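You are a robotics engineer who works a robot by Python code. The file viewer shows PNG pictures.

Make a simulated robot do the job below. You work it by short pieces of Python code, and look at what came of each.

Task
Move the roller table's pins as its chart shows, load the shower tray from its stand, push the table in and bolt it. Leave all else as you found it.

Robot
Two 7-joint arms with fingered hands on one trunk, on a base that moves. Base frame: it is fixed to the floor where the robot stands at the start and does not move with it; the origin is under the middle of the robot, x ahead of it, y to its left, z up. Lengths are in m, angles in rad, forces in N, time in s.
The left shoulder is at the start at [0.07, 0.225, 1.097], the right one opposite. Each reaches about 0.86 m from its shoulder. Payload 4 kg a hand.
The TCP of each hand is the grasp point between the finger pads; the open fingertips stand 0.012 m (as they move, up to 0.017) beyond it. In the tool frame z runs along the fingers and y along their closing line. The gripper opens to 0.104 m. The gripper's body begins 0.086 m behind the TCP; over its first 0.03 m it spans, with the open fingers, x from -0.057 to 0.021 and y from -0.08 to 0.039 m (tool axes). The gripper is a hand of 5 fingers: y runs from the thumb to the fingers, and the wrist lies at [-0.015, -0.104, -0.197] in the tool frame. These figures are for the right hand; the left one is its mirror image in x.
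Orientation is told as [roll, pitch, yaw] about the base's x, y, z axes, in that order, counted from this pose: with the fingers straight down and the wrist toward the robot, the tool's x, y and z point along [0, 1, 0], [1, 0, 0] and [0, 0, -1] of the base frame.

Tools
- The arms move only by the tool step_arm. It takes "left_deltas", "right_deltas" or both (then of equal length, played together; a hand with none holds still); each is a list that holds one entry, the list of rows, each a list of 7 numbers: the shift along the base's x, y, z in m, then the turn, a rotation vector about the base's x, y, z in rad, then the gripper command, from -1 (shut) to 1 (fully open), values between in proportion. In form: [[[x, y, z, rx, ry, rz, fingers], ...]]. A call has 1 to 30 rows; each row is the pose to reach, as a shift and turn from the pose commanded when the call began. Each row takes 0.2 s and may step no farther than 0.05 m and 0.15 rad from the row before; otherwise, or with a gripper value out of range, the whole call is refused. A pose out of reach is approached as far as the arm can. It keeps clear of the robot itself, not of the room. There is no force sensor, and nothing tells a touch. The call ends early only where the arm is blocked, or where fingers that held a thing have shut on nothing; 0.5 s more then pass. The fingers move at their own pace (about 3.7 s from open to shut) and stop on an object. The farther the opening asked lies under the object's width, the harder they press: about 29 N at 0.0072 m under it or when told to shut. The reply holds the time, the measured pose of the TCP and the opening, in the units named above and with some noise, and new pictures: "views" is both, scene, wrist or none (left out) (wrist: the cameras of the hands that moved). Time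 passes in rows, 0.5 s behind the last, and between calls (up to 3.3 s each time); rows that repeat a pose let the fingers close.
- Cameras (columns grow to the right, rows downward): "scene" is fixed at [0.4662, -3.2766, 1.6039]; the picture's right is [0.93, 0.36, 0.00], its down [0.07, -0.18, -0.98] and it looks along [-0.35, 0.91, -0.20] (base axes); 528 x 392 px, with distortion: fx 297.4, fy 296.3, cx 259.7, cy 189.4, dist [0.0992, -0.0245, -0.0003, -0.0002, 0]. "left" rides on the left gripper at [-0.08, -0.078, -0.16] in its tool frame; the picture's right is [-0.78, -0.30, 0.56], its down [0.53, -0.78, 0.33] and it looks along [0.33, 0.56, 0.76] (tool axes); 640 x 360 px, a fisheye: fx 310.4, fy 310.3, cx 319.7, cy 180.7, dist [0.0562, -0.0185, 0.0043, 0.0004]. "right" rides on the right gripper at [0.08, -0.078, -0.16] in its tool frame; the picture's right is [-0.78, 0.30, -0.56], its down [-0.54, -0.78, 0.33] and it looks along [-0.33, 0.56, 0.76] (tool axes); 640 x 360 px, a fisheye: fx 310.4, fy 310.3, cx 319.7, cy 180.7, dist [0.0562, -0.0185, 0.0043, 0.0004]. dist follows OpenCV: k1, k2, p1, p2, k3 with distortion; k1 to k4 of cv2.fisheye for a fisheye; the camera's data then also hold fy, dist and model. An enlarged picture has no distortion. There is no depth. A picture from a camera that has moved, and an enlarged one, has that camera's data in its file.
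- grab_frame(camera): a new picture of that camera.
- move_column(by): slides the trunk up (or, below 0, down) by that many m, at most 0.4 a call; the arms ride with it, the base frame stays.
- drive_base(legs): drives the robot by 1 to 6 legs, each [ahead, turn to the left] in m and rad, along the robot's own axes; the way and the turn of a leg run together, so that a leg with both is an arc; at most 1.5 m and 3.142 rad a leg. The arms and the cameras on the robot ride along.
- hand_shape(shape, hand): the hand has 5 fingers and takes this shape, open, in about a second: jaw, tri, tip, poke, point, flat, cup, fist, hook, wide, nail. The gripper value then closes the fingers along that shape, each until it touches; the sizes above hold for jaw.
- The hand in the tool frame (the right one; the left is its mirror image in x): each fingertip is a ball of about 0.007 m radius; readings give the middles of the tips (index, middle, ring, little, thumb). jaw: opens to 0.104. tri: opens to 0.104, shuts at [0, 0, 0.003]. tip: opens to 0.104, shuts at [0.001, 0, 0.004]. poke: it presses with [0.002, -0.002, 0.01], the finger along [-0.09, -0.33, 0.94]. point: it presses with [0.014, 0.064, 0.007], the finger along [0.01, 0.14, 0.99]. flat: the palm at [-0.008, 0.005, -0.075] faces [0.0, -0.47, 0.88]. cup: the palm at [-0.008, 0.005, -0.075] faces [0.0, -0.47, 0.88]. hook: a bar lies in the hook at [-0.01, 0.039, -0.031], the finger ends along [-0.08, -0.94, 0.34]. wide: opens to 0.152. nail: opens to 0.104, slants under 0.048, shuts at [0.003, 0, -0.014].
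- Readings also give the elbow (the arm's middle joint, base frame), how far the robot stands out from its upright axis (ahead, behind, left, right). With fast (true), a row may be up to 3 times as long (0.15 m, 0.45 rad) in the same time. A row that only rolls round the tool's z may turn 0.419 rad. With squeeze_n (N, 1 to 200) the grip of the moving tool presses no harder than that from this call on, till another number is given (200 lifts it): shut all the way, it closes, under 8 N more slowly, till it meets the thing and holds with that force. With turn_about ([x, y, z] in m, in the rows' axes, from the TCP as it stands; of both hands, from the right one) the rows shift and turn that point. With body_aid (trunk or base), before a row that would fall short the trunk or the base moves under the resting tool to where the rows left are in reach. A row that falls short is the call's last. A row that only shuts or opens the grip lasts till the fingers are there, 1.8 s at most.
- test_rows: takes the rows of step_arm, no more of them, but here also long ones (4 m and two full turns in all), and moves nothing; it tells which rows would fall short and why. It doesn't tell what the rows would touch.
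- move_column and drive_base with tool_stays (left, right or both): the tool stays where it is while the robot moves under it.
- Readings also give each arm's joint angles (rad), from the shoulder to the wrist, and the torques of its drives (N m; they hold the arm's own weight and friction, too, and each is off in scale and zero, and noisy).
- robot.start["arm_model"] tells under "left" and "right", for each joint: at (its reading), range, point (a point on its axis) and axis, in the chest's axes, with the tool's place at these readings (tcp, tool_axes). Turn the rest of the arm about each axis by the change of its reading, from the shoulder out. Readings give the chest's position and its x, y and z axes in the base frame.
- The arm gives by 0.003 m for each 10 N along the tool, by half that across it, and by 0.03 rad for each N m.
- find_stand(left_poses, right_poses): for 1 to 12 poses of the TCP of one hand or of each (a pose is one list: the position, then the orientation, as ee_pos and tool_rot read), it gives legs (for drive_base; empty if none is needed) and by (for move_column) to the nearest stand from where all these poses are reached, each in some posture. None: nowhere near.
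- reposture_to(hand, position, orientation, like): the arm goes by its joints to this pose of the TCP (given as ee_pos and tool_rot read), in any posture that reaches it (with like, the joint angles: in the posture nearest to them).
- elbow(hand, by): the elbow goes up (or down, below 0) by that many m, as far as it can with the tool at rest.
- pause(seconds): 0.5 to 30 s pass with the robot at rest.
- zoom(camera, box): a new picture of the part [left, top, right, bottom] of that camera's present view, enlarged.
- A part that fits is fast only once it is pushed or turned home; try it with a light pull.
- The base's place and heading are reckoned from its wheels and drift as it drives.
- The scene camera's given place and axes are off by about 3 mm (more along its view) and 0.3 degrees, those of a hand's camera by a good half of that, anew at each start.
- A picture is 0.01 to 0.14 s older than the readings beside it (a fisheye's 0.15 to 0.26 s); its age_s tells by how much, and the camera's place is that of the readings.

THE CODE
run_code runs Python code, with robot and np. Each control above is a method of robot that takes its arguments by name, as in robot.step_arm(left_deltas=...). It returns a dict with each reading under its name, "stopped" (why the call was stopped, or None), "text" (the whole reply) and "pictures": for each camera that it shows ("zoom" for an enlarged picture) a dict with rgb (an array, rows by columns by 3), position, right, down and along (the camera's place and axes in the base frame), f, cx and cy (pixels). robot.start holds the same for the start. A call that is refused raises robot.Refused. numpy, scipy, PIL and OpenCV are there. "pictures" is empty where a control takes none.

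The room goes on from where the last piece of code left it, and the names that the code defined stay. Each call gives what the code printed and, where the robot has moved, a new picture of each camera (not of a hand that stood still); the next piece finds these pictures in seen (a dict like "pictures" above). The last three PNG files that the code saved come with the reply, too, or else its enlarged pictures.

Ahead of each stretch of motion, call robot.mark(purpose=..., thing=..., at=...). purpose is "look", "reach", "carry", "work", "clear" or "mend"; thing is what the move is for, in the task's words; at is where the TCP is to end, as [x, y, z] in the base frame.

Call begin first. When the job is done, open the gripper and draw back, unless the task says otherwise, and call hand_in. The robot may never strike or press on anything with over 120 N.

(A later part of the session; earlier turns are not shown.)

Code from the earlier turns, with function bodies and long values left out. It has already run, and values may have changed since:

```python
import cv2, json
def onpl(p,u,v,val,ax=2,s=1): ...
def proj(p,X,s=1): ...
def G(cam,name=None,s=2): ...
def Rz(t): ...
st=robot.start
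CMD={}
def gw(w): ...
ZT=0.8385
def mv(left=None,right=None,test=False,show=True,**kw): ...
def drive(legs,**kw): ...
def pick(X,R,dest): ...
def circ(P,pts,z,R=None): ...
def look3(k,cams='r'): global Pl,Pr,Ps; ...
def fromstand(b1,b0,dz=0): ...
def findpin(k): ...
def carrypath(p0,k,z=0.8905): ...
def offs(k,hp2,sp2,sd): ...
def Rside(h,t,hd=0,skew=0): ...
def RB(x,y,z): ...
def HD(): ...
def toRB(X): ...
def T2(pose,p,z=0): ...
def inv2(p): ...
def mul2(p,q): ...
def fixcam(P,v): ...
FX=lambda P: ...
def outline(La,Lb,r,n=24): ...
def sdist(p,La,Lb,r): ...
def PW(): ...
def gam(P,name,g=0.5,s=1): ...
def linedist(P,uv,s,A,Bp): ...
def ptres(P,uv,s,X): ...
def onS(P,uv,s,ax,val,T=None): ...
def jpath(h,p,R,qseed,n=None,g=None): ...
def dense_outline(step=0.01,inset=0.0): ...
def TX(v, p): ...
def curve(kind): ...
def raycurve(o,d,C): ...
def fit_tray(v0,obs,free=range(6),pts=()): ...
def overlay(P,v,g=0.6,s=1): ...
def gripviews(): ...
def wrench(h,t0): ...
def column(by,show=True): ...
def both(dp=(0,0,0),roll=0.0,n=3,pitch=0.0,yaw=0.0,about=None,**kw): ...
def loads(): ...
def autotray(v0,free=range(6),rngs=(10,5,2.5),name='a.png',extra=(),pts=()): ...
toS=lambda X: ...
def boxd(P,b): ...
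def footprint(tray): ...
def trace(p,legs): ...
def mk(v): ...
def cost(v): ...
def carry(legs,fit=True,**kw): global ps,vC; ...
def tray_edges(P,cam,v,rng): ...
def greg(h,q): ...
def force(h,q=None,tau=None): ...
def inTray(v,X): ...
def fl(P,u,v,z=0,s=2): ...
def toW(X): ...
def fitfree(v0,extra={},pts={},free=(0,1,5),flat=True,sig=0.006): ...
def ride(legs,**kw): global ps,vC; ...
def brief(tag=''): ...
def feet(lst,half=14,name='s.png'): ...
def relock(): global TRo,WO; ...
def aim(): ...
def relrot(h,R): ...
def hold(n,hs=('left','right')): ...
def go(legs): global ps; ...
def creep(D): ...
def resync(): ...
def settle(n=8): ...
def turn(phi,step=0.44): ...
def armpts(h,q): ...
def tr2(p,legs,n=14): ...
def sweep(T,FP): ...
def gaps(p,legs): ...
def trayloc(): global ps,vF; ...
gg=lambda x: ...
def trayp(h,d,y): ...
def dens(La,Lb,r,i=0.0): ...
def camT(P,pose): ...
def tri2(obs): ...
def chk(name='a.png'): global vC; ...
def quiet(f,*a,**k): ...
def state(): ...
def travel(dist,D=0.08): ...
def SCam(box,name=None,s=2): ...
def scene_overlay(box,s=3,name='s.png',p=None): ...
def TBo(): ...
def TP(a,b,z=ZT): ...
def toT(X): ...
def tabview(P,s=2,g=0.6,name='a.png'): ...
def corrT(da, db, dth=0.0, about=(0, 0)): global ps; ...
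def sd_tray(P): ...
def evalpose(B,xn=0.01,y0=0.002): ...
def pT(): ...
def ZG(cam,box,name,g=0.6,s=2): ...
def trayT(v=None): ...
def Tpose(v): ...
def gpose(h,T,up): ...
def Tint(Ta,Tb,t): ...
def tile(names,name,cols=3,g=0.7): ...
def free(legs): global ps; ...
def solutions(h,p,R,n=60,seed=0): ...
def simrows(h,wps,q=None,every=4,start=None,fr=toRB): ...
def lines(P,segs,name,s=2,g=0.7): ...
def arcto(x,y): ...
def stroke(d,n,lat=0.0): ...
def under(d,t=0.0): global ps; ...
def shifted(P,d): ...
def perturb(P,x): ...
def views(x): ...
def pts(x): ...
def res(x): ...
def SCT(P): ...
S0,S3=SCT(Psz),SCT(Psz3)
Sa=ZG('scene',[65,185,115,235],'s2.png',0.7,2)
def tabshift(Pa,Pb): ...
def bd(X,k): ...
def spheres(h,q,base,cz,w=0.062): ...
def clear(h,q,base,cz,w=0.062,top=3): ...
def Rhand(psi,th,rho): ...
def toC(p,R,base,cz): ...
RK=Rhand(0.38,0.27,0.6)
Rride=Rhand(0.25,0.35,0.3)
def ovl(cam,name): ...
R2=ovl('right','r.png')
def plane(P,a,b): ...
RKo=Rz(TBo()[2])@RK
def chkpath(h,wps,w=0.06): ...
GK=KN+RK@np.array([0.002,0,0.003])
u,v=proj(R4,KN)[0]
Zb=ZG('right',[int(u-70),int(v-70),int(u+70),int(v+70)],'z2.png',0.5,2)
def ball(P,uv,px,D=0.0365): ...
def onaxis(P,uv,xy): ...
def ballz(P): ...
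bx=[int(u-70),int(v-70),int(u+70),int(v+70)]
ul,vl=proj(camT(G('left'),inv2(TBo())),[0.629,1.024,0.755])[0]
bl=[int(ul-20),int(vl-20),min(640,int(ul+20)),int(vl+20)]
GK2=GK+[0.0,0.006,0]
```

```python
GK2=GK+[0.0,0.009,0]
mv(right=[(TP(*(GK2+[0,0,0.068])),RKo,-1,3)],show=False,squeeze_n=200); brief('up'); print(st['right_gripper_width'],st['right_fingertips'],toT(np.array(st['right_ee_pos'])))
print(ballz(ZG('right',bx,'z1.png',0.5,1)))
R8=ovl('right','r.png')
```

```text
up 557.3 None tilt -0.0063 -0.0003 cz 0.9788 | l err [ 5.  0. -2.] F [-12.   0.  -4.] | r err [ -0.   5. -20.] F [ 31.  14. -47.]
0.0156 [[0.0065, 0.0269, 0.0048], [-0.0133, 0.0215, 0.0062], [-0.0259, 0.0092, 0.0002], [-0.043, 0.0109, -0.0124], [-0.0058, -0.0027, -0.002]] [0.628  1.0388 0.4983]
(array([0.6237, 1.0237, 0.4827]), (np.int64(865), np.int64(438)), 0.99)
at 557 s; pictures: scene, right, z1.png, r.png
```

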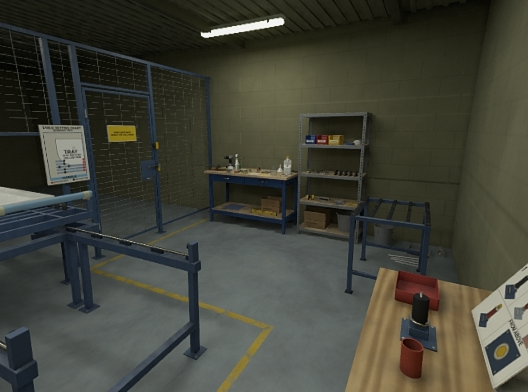

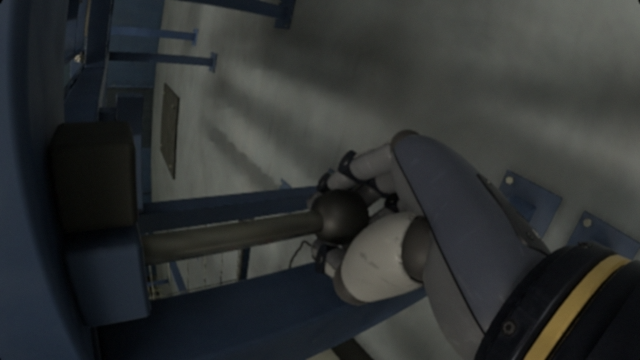

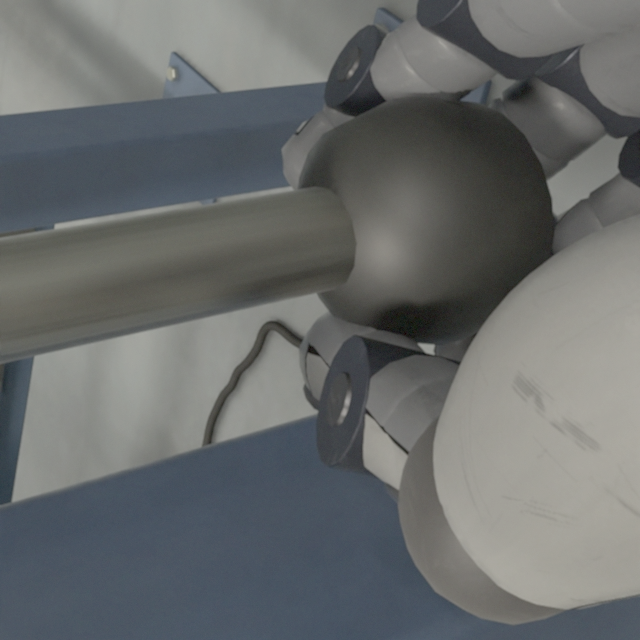

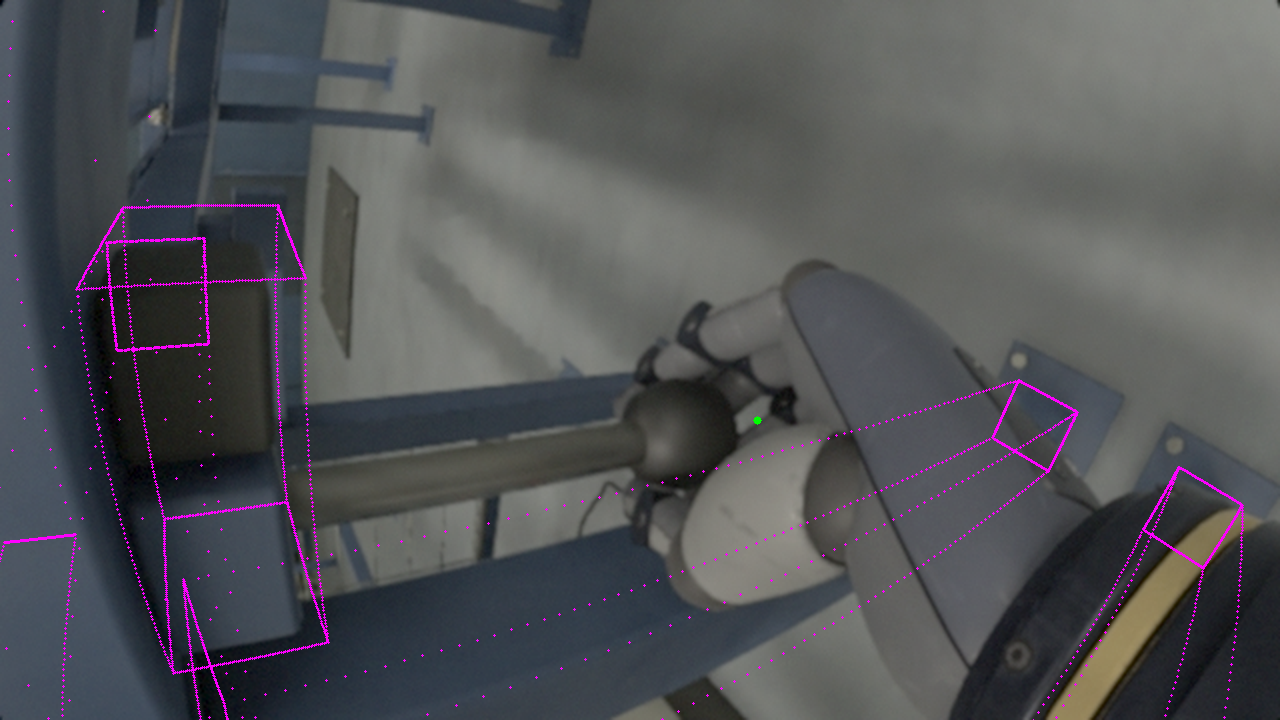

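```python
GK2=GK+[0.0,0.012,0]
robot.mark(purpose='work',thing='bolt the table',at=[float(x) for x in TP(*(GK2+[0,0,0.04]))])
mv(right=[(TP(*(GK2+[0,0,0.040])),RKo,-1,4)],show=False); brief('ease'); print(st['right_gripper_width'],st['right_fingertips'],toT(np.array(st['right_ee_pos'])))
print(ballz(ZG('right',bx,'z1.png',0.5,1)))
R9=ovl('right','r.png')
```

```text
ease 558.5 None tilt -0.0005 -0.0005 cz 0.9803 | l err [ 2. -2. -1.] F [-15.  -0.  -4.] | r err [3. 3. 1.] F [14.  6. -5.]
0.0144 [[0.0095, 0.0203, 0.0037], [-0.01, 0.0142, 0.0046], [-0.0259, 0.0092, 0.0002], [-0.043, 0.0109, -0.0124], [-0.0025, -0.007, 0.0002]] [0.6304 1.0387 0.491 ]
(array([0.6238, 1.0237, 0.4819]), (np.int64(827), np.int64(472)), 0.99)
at 558 s; pictures: scene, right, left, z1.png, r.png
```

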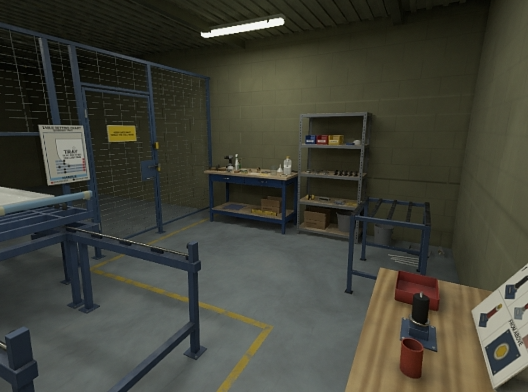

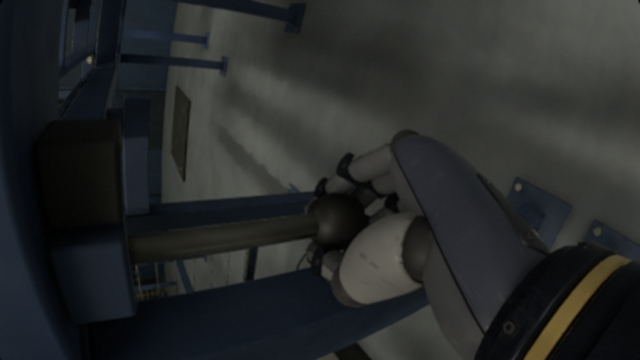

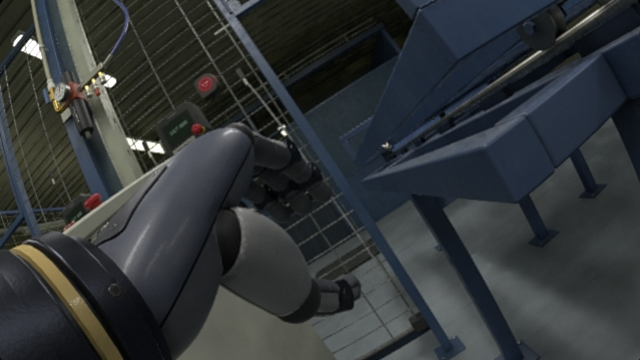

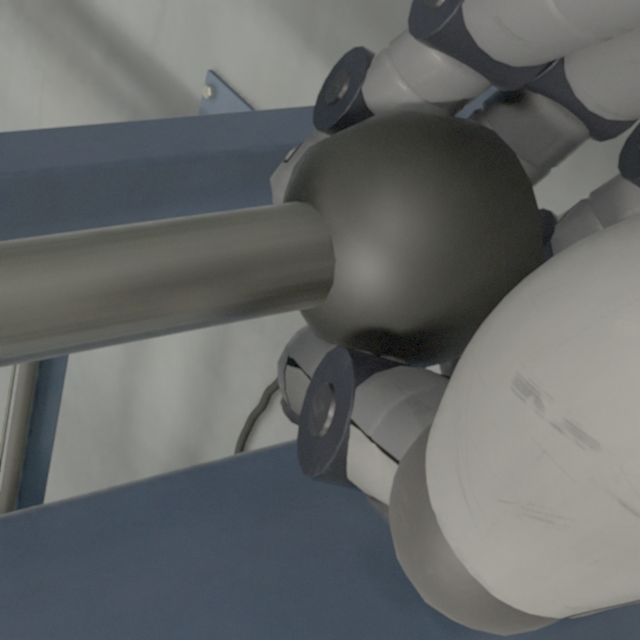

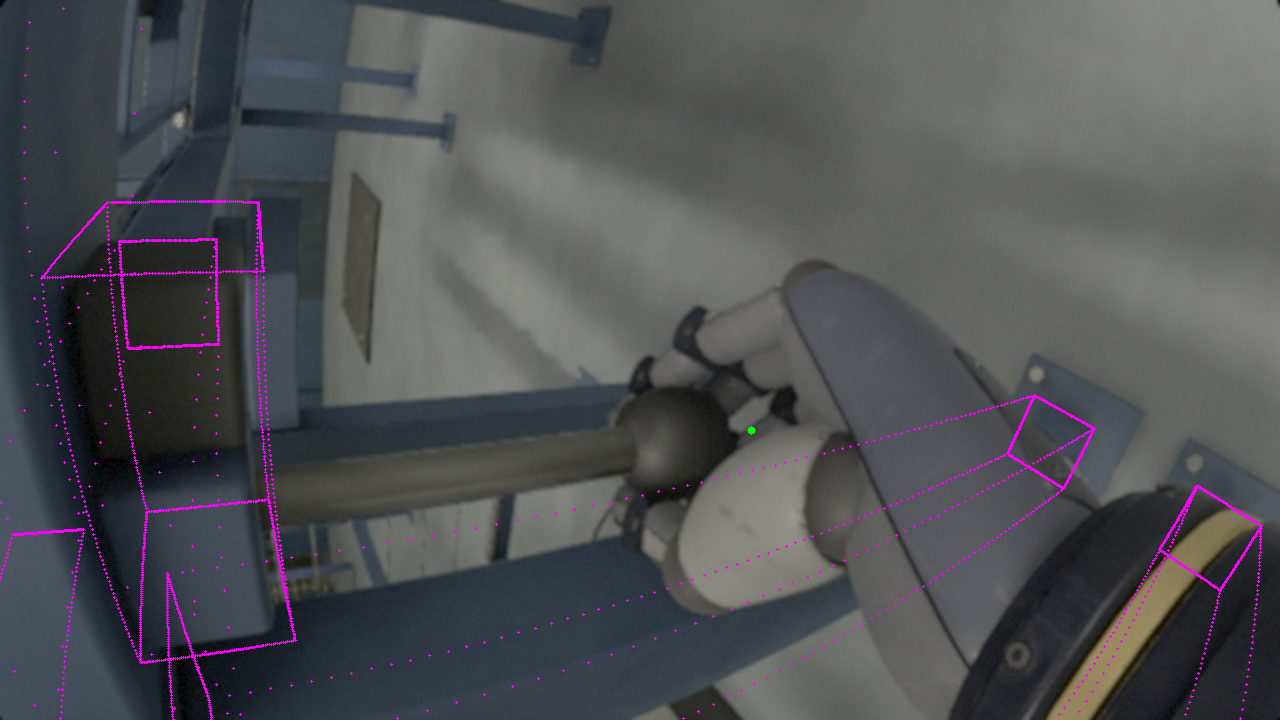

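```python
mv(right=[(TP(*(GK2+[0,0,0.0365])),RKo,-1,1)],show=False); brief('pull'); print(toT(np.array(st['right_ee_pos'])))
print(ballz(ZG('right',bx,'z1.png',0.5,1)))
```

```text
pull 559.2 None tilt 0.0 -0.0005 cz 0.9801 | l err [ 2. -1. -1.] F [-14.  -1.  -3.] | r err [4. 4. 2.] F [12.  6.  0.]
[0.6317 1.0397 0.4892]
(array([0.6243, 1.0229, 0.4831]), (np.int64(805), np.int64(460)), 0.99)
at 559 s; pictures: scene, z1.png
```

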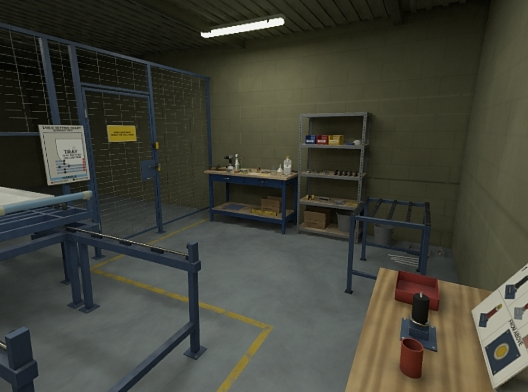

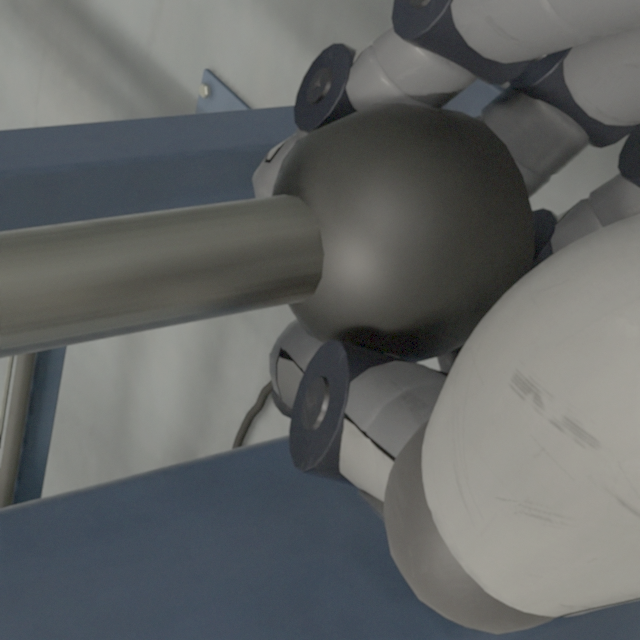

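```python
KU=np.array([0.624,1.0235,0.483]); OUT=KU-0.06*RK[:,2]
robot.mark(purpose='clear',thing='table bolt',at=[float(x) for x in TP(0.43,0.91,0.62)])
pk=GK2+[0.001,0,0.040]
mv(right=[(TP(*pk),RKo,gw(0.06),1),(TP(*pk),RKo,gw(0.063),1)],show=False); brief('open'); print(st['right_gripper_width'],st['right_fingertips'])
print(ballz(ZG('right',bx,'z1.png',0.5,1)))
```

```text
open 560.7 None tilt -0.0001 0.0 cz 0.9801 | l err [ 2. -0. -0.] F [-14.  -0.  -3.] | r err [-1.  1. -1.] F [ 6.  1. -4.]
0.0616 [[0.0062, 0.0384, 0.0035], [-0.0105, 0.0376, 0.0036], [-0.0281, 0.0388, 0.0014], [-0.0438, 0.0413, -0.012], [0.0008, -0.0395, 0.0032]]
(array([0.624 , 1.0234, 0.484 ]), (np.int64(747), np.int64(478)), 0.98)
at 561 s; pictures: scene, right, z1.png
```

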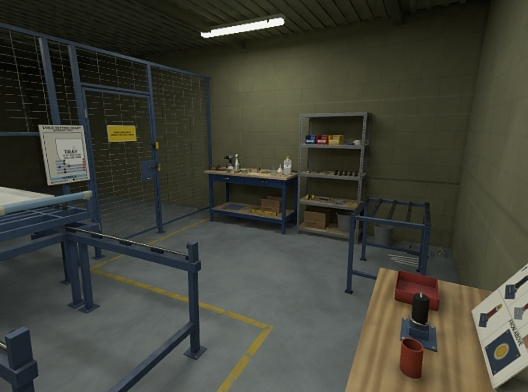

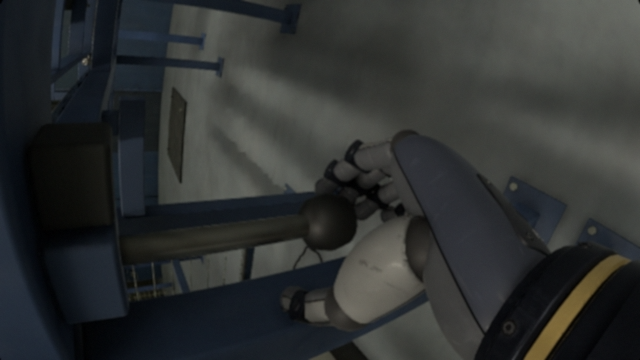

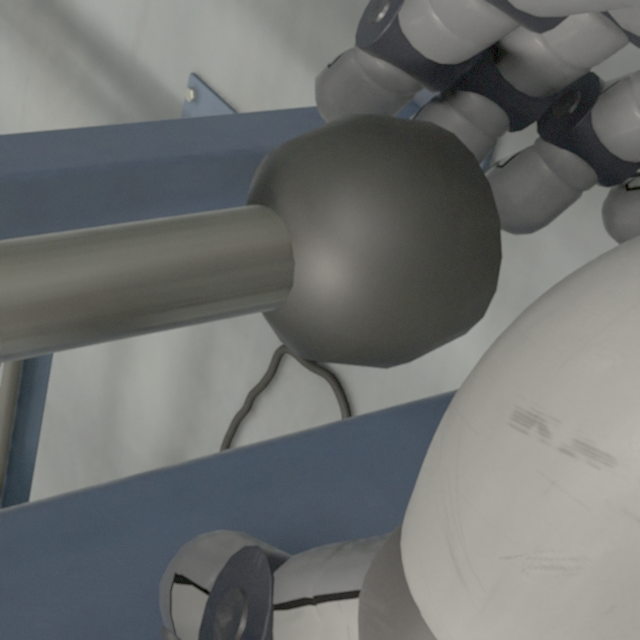

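```python
WB=[(TP(*(KU-0.01*RK[:,2]-0.004*RK[:,1])),RKo,gw(0.063),2),(TP(*OUT),RKo,gw(0.066),2),(TP(0.42,0.90,0.60),Rz(TBo()[2])@Rride,1.0,8)]
chkpath('right',WB,0.075)
robot.mark(purpose='clear',thing='table bolt',at=[float(x) for x in WB[-1][0]])
mv(right=WB,left=[(CMD['left'][0],CMD['left'][1],1.0,12)])
R10=ovl('right','r.png')
un,vn=proj(R10,[0.629,1.024,0.735])[0]; Z7=ZG('right',[int(max(0,un-45)),int(vn-45),int(max(0,un-45))+90,int(vn+45)],'z1.png',0.5,2); Z7T=camT(Z7,inv2(TBo()))
Sb=ZG('scene',[65,185,115,235],'x.jpg',0.7,2); print(tabshift(Sa,Sb))
Sf=ZG('scene',[0,170,110,250],'s2.png',0.7,2)
```

```text
1 [0.615 1.019 0.485] [ 0.28  0.47 -0.85  1.16  0.49  0.14  2.23] 0.0 [(0.018, 'th', 'legB'), (0.06, 'wr', 'legA'), (0.073, 'th', 'guide')]
3 [0.581 0.981 0.482] [ 0.25  0.59 -0.89  1.2   0.51  0.21  2.28] 0.0 [(0.065, 'th', 'legB'), (0.083, 'th2', 'legA'), (0.087, 'th', 'guide')]
5 [0.541 0.961 0.511] [ 0.06  0.69 -0.7   1.45  0.5   0.1   2.17] 0.0 [(0.077, 'th', 'legA'), (0.093, 'th', 'guide'), (0.101, 'th', 'rail')]
7 [0.501 0.941 0.541] [-0.13  0.77 -0.52  1.64  0.48  0.03  2.11] 0.0 [(0.09, 'th', 'legA'), (0.097, 'th', 'rail'), (0.104, 'ix', 'guide')]
9 [0.46 0.92 0.57] [-0.34  0.84 -0.32  1.81  0.46 -0.01  2.08] 0.0 [(0.104, 'th', 'rail'), (0.109, 'th', 'legA'), (0.118, 'ix', 'cross')]
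11 [0.42 0.9  0.6 ] [-0.57  0.89 -0.11  1.94  0.44 -0.01  2.06] 0.0 [(0.118, 'th', 'rail'), (0.129, 'th', 'legA'), (0.13, 'up', 'bar')]
563.6 left [-2.0726, -2.9475, 0.7186] err [-2.1  1.  -0.4] rerr [-0.001 -0.002  0.003] w 0.0968 q [-0.878, 0.005, 0.473, 2.393, -0.976, 0.318, 1.349] el [-1.5647, -3.083, 0.7519] tau [-3.68, 2.77, 1.24, 6.9, 0.33, 0.1, 0.0]
563.6 right [-1.8996, -2.3666, 0.6011] err [-1.2 -1.8  1.1] rerr [-0.003 -0.007 -0.005] w 0.1038 q [-0.576, 0.89, -0.105, 1.955, 0.361, -0.024, 2.143] el [-1.4026, -2.3673, 0.7921] tau [0.94, 9.01, 3.99, 4.95, 0.12, 1.31, 0.04]
(0.0317, 0.98)
at 565 s; pictures: scene, right, left, r.png, z1.png, s2.png
```

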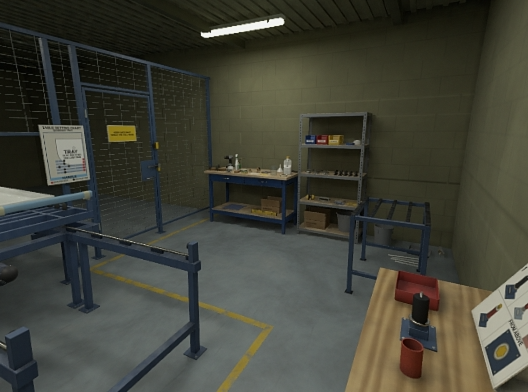

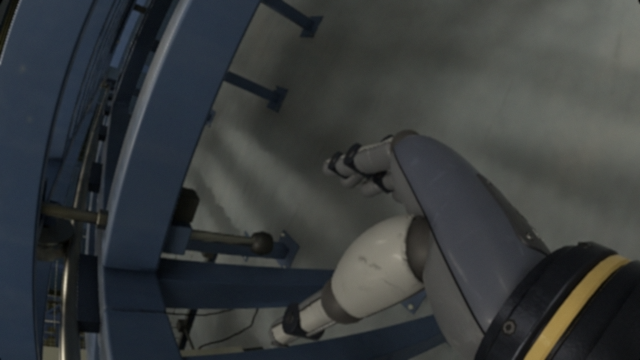

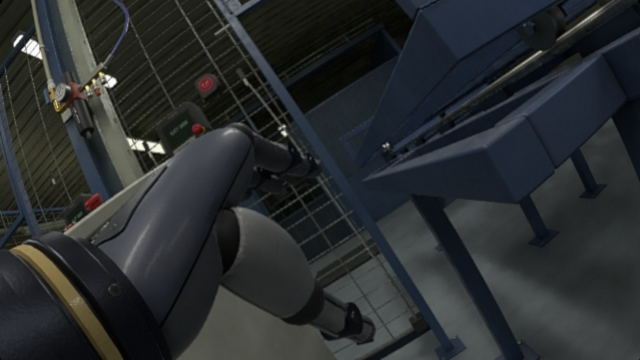

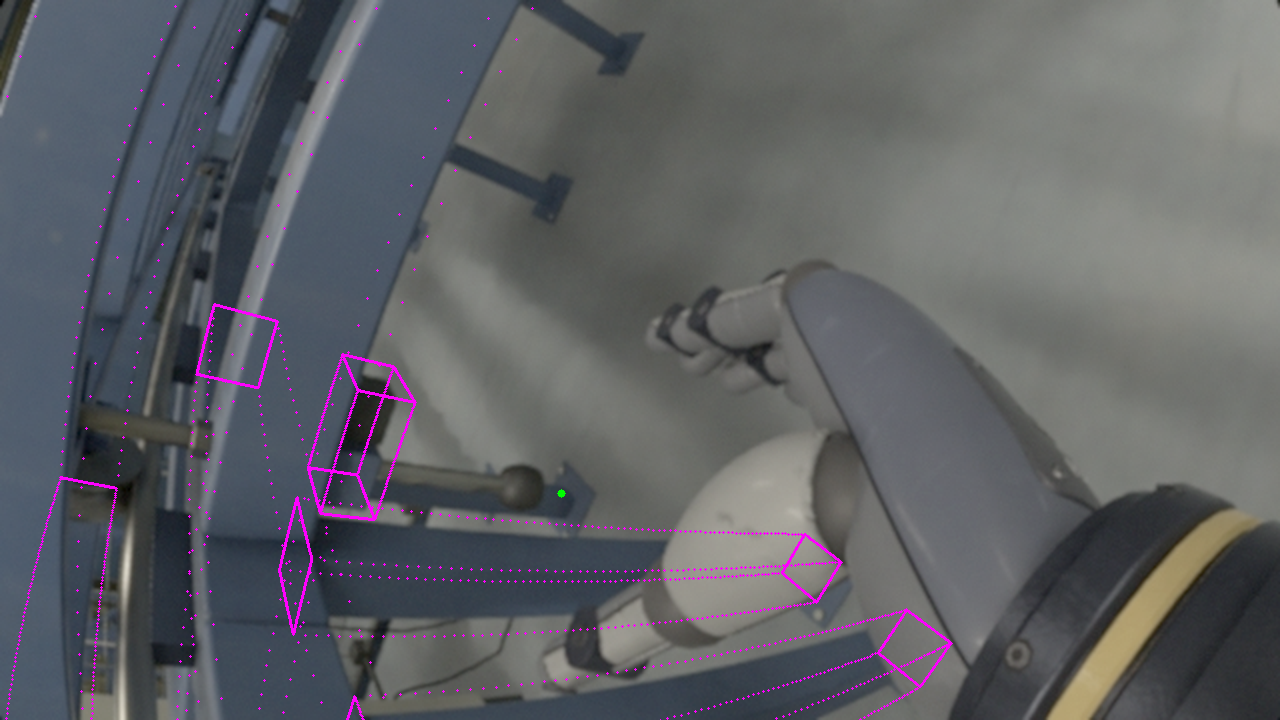

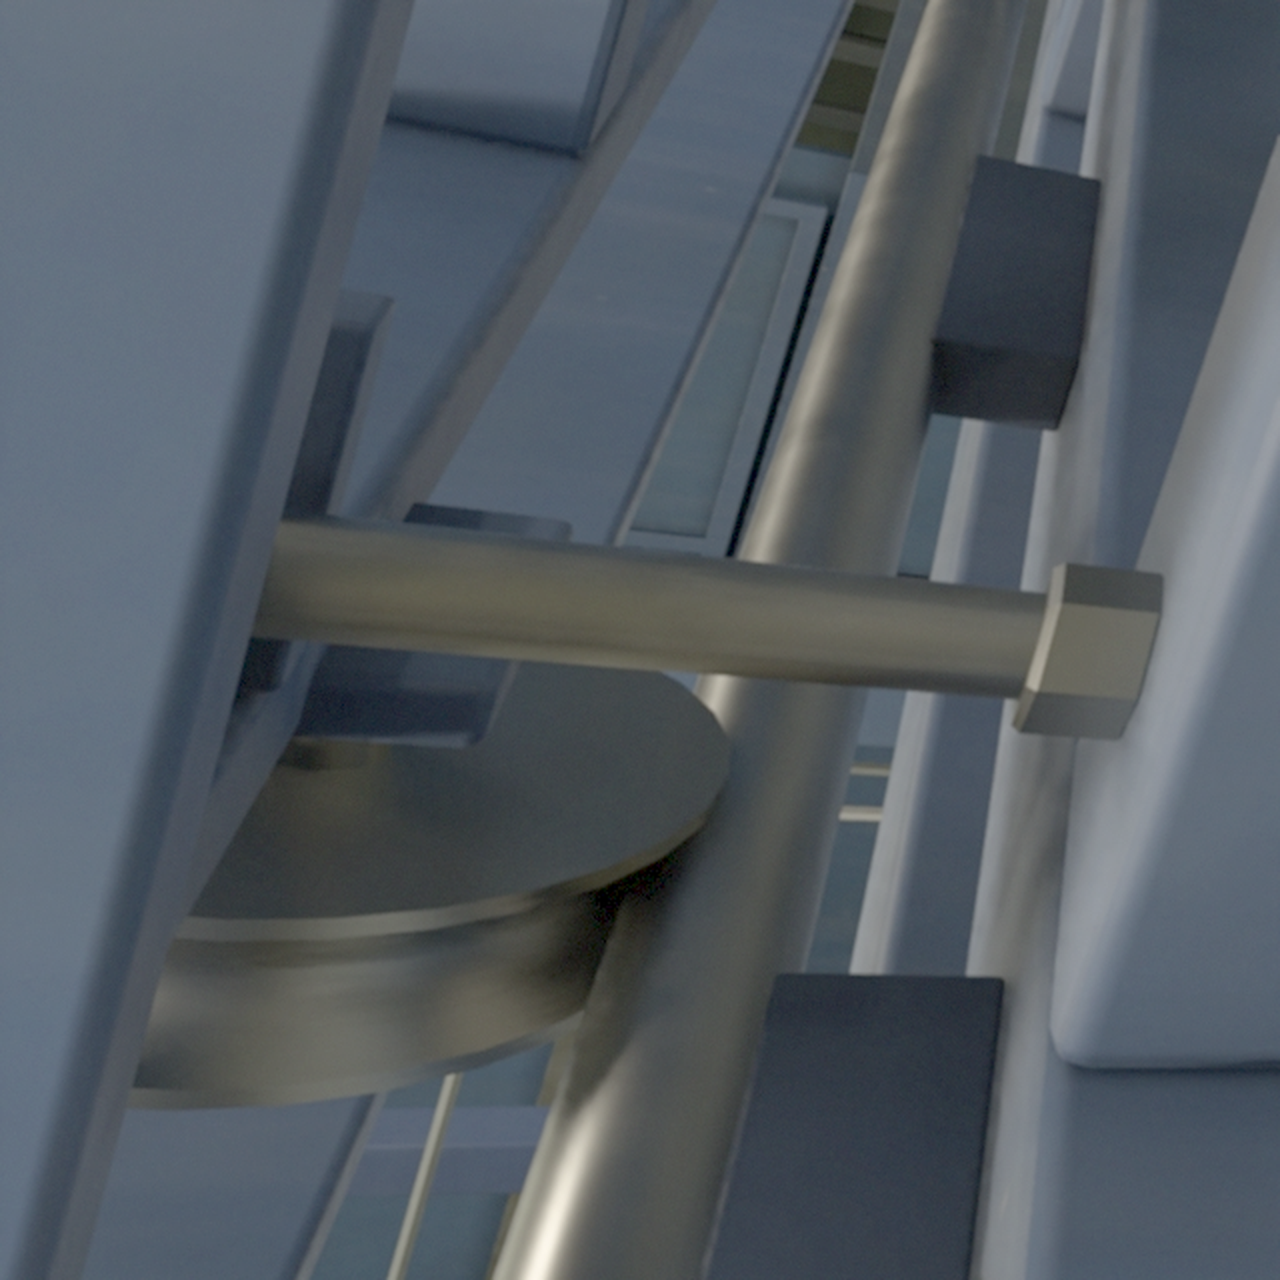

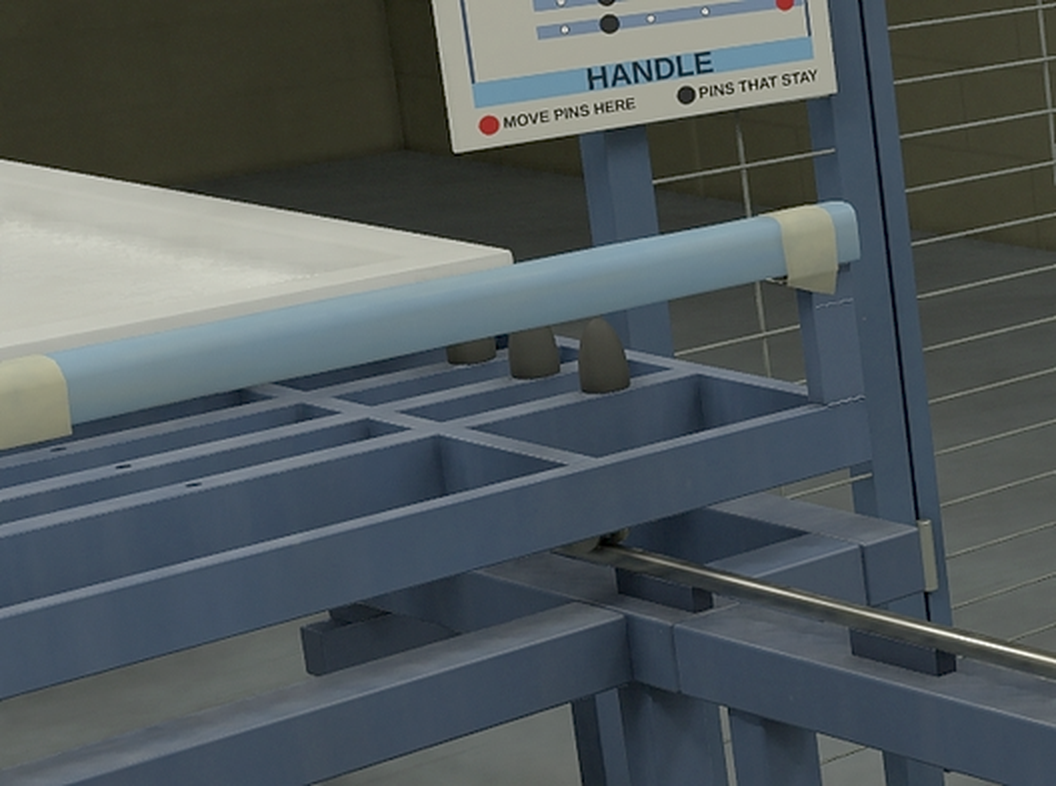

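```python
print('knob z now',onaxis(R10,(521,487),(0.629,1.024))[2],'before',onaxis(R2,(596,493),(0.629,1.024))[2])
SfT=SCT(Sf)
d_tab=onpl(SfT,863,399,ZT,2,2)-onpl(S0,742,288,ZT,2,2); d_tray=onpl(SfT,511,250,0.935,2,2)-onpl(S0,558,217,0.935,2,2)
print('table moved',d_tab,'tray corner moved',d_tray)
qr,ql=np.array(st['right_joint angles']),np.array(st['left_joint angles'])
print(min(min(clear('right',qr,pT(),cz,0.104)[0][0],clear('left',ql,pT(),cz,0.104)[0][0]) for cz in np.linspace(0.98,1.36,12)))
robot.mark(purpose='clear',thing='roller table',at=[float(x) for x in CMD['right'][0]+[0,0,0.36]])
column(0.36)
Lf=ZG('left',[430,20,640,230],'l.png',0.6,2); Rf=ZG('right',[0,0,300,300],'r.png',0.6,2)
```

```text
knob z now 0.48231269647454733 before 0.4440879681978674
table moved [1.2937 0.0055 0.    ] tray corner moved [1.2881 0.0058 0.    ]
0.106
stopped None t 569.8 base [-1.6258, -2.7953, 2.718] chest [-1.6255, -2.7947, 1.3386]
left [-2.07, -2.9476, 1.0787] [0.0, -0.998, 2.718] w 0.0968 q [-0.878, 0.003, 0.475, 2.391, -0.979, 0.321, 1.351] el [-1.5657, -3.0811, 1.1176] tau [-3.43, 2.83, 1.73, 7.39, 0.35, 0.21, -0.05]
right [-1.8989, -2.3657, 0.9591] [1.379, 0.422, 2.082] w 0.1038 q [-0.572, 0.888, -0.106, 1.95, 0.429, -0.019, 2.077] el [-1.4051, -2.3679, 1.1504] tau [0.69, 9.86, 4.04, 5.1, 0.08, 1.16, 0.11]
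at 571 s; pictures: scene, right, left, l.png, r.png
```

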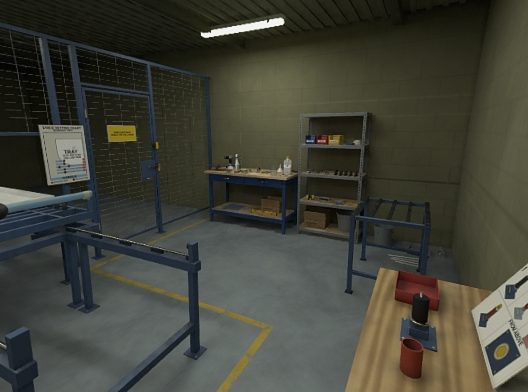

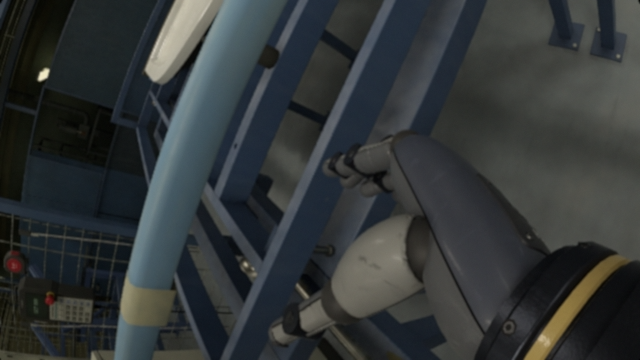

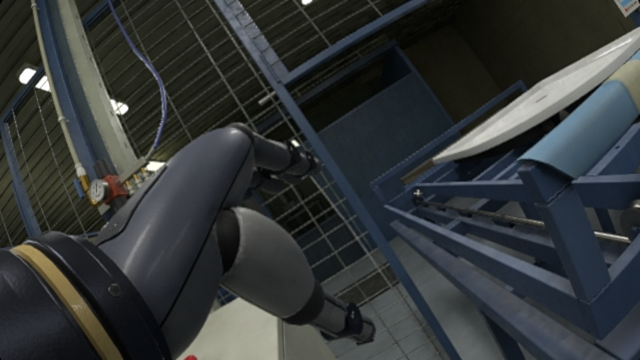

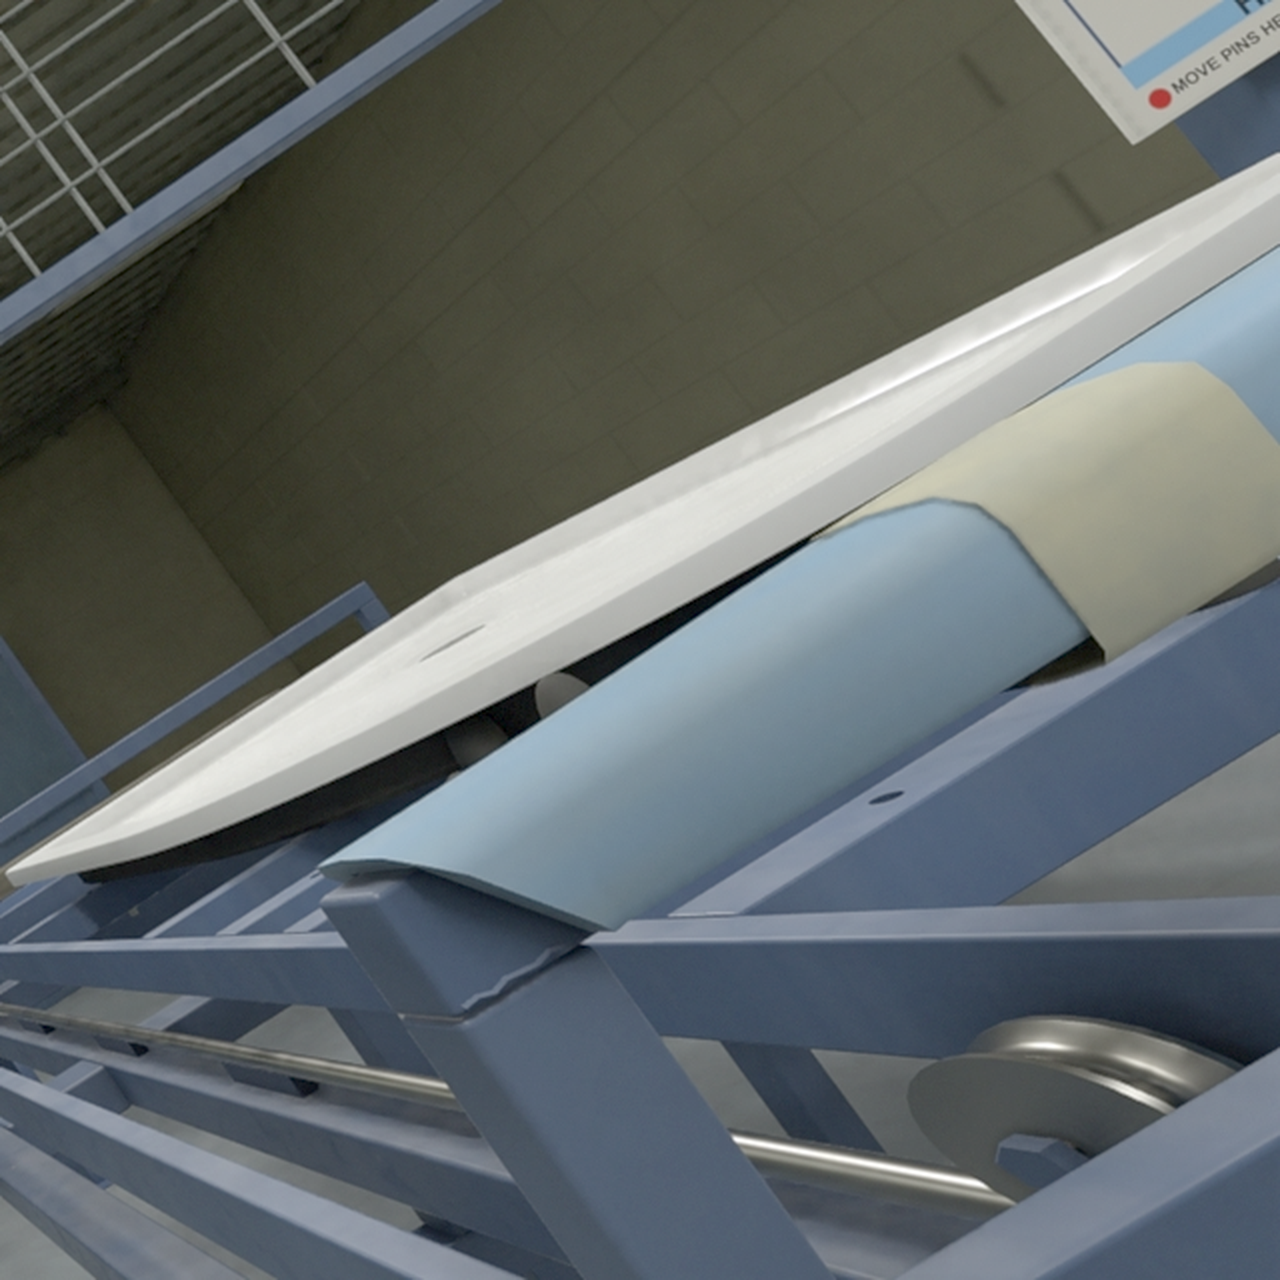

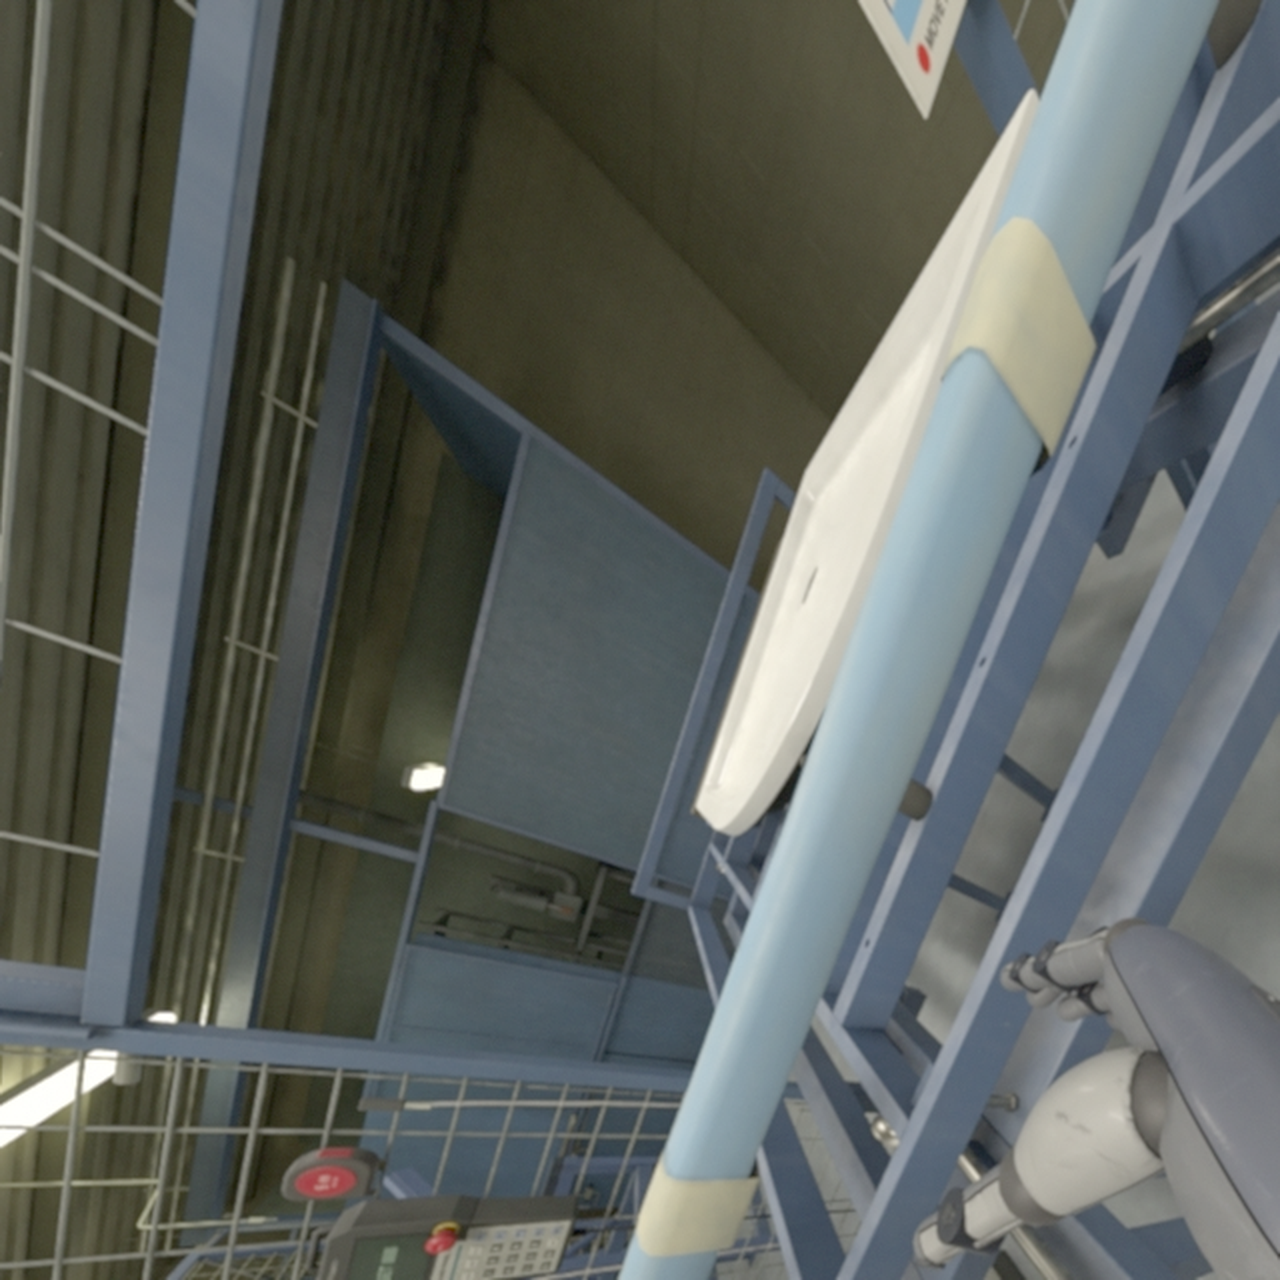

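Request:
hand_in()

```text
Handed in.
```

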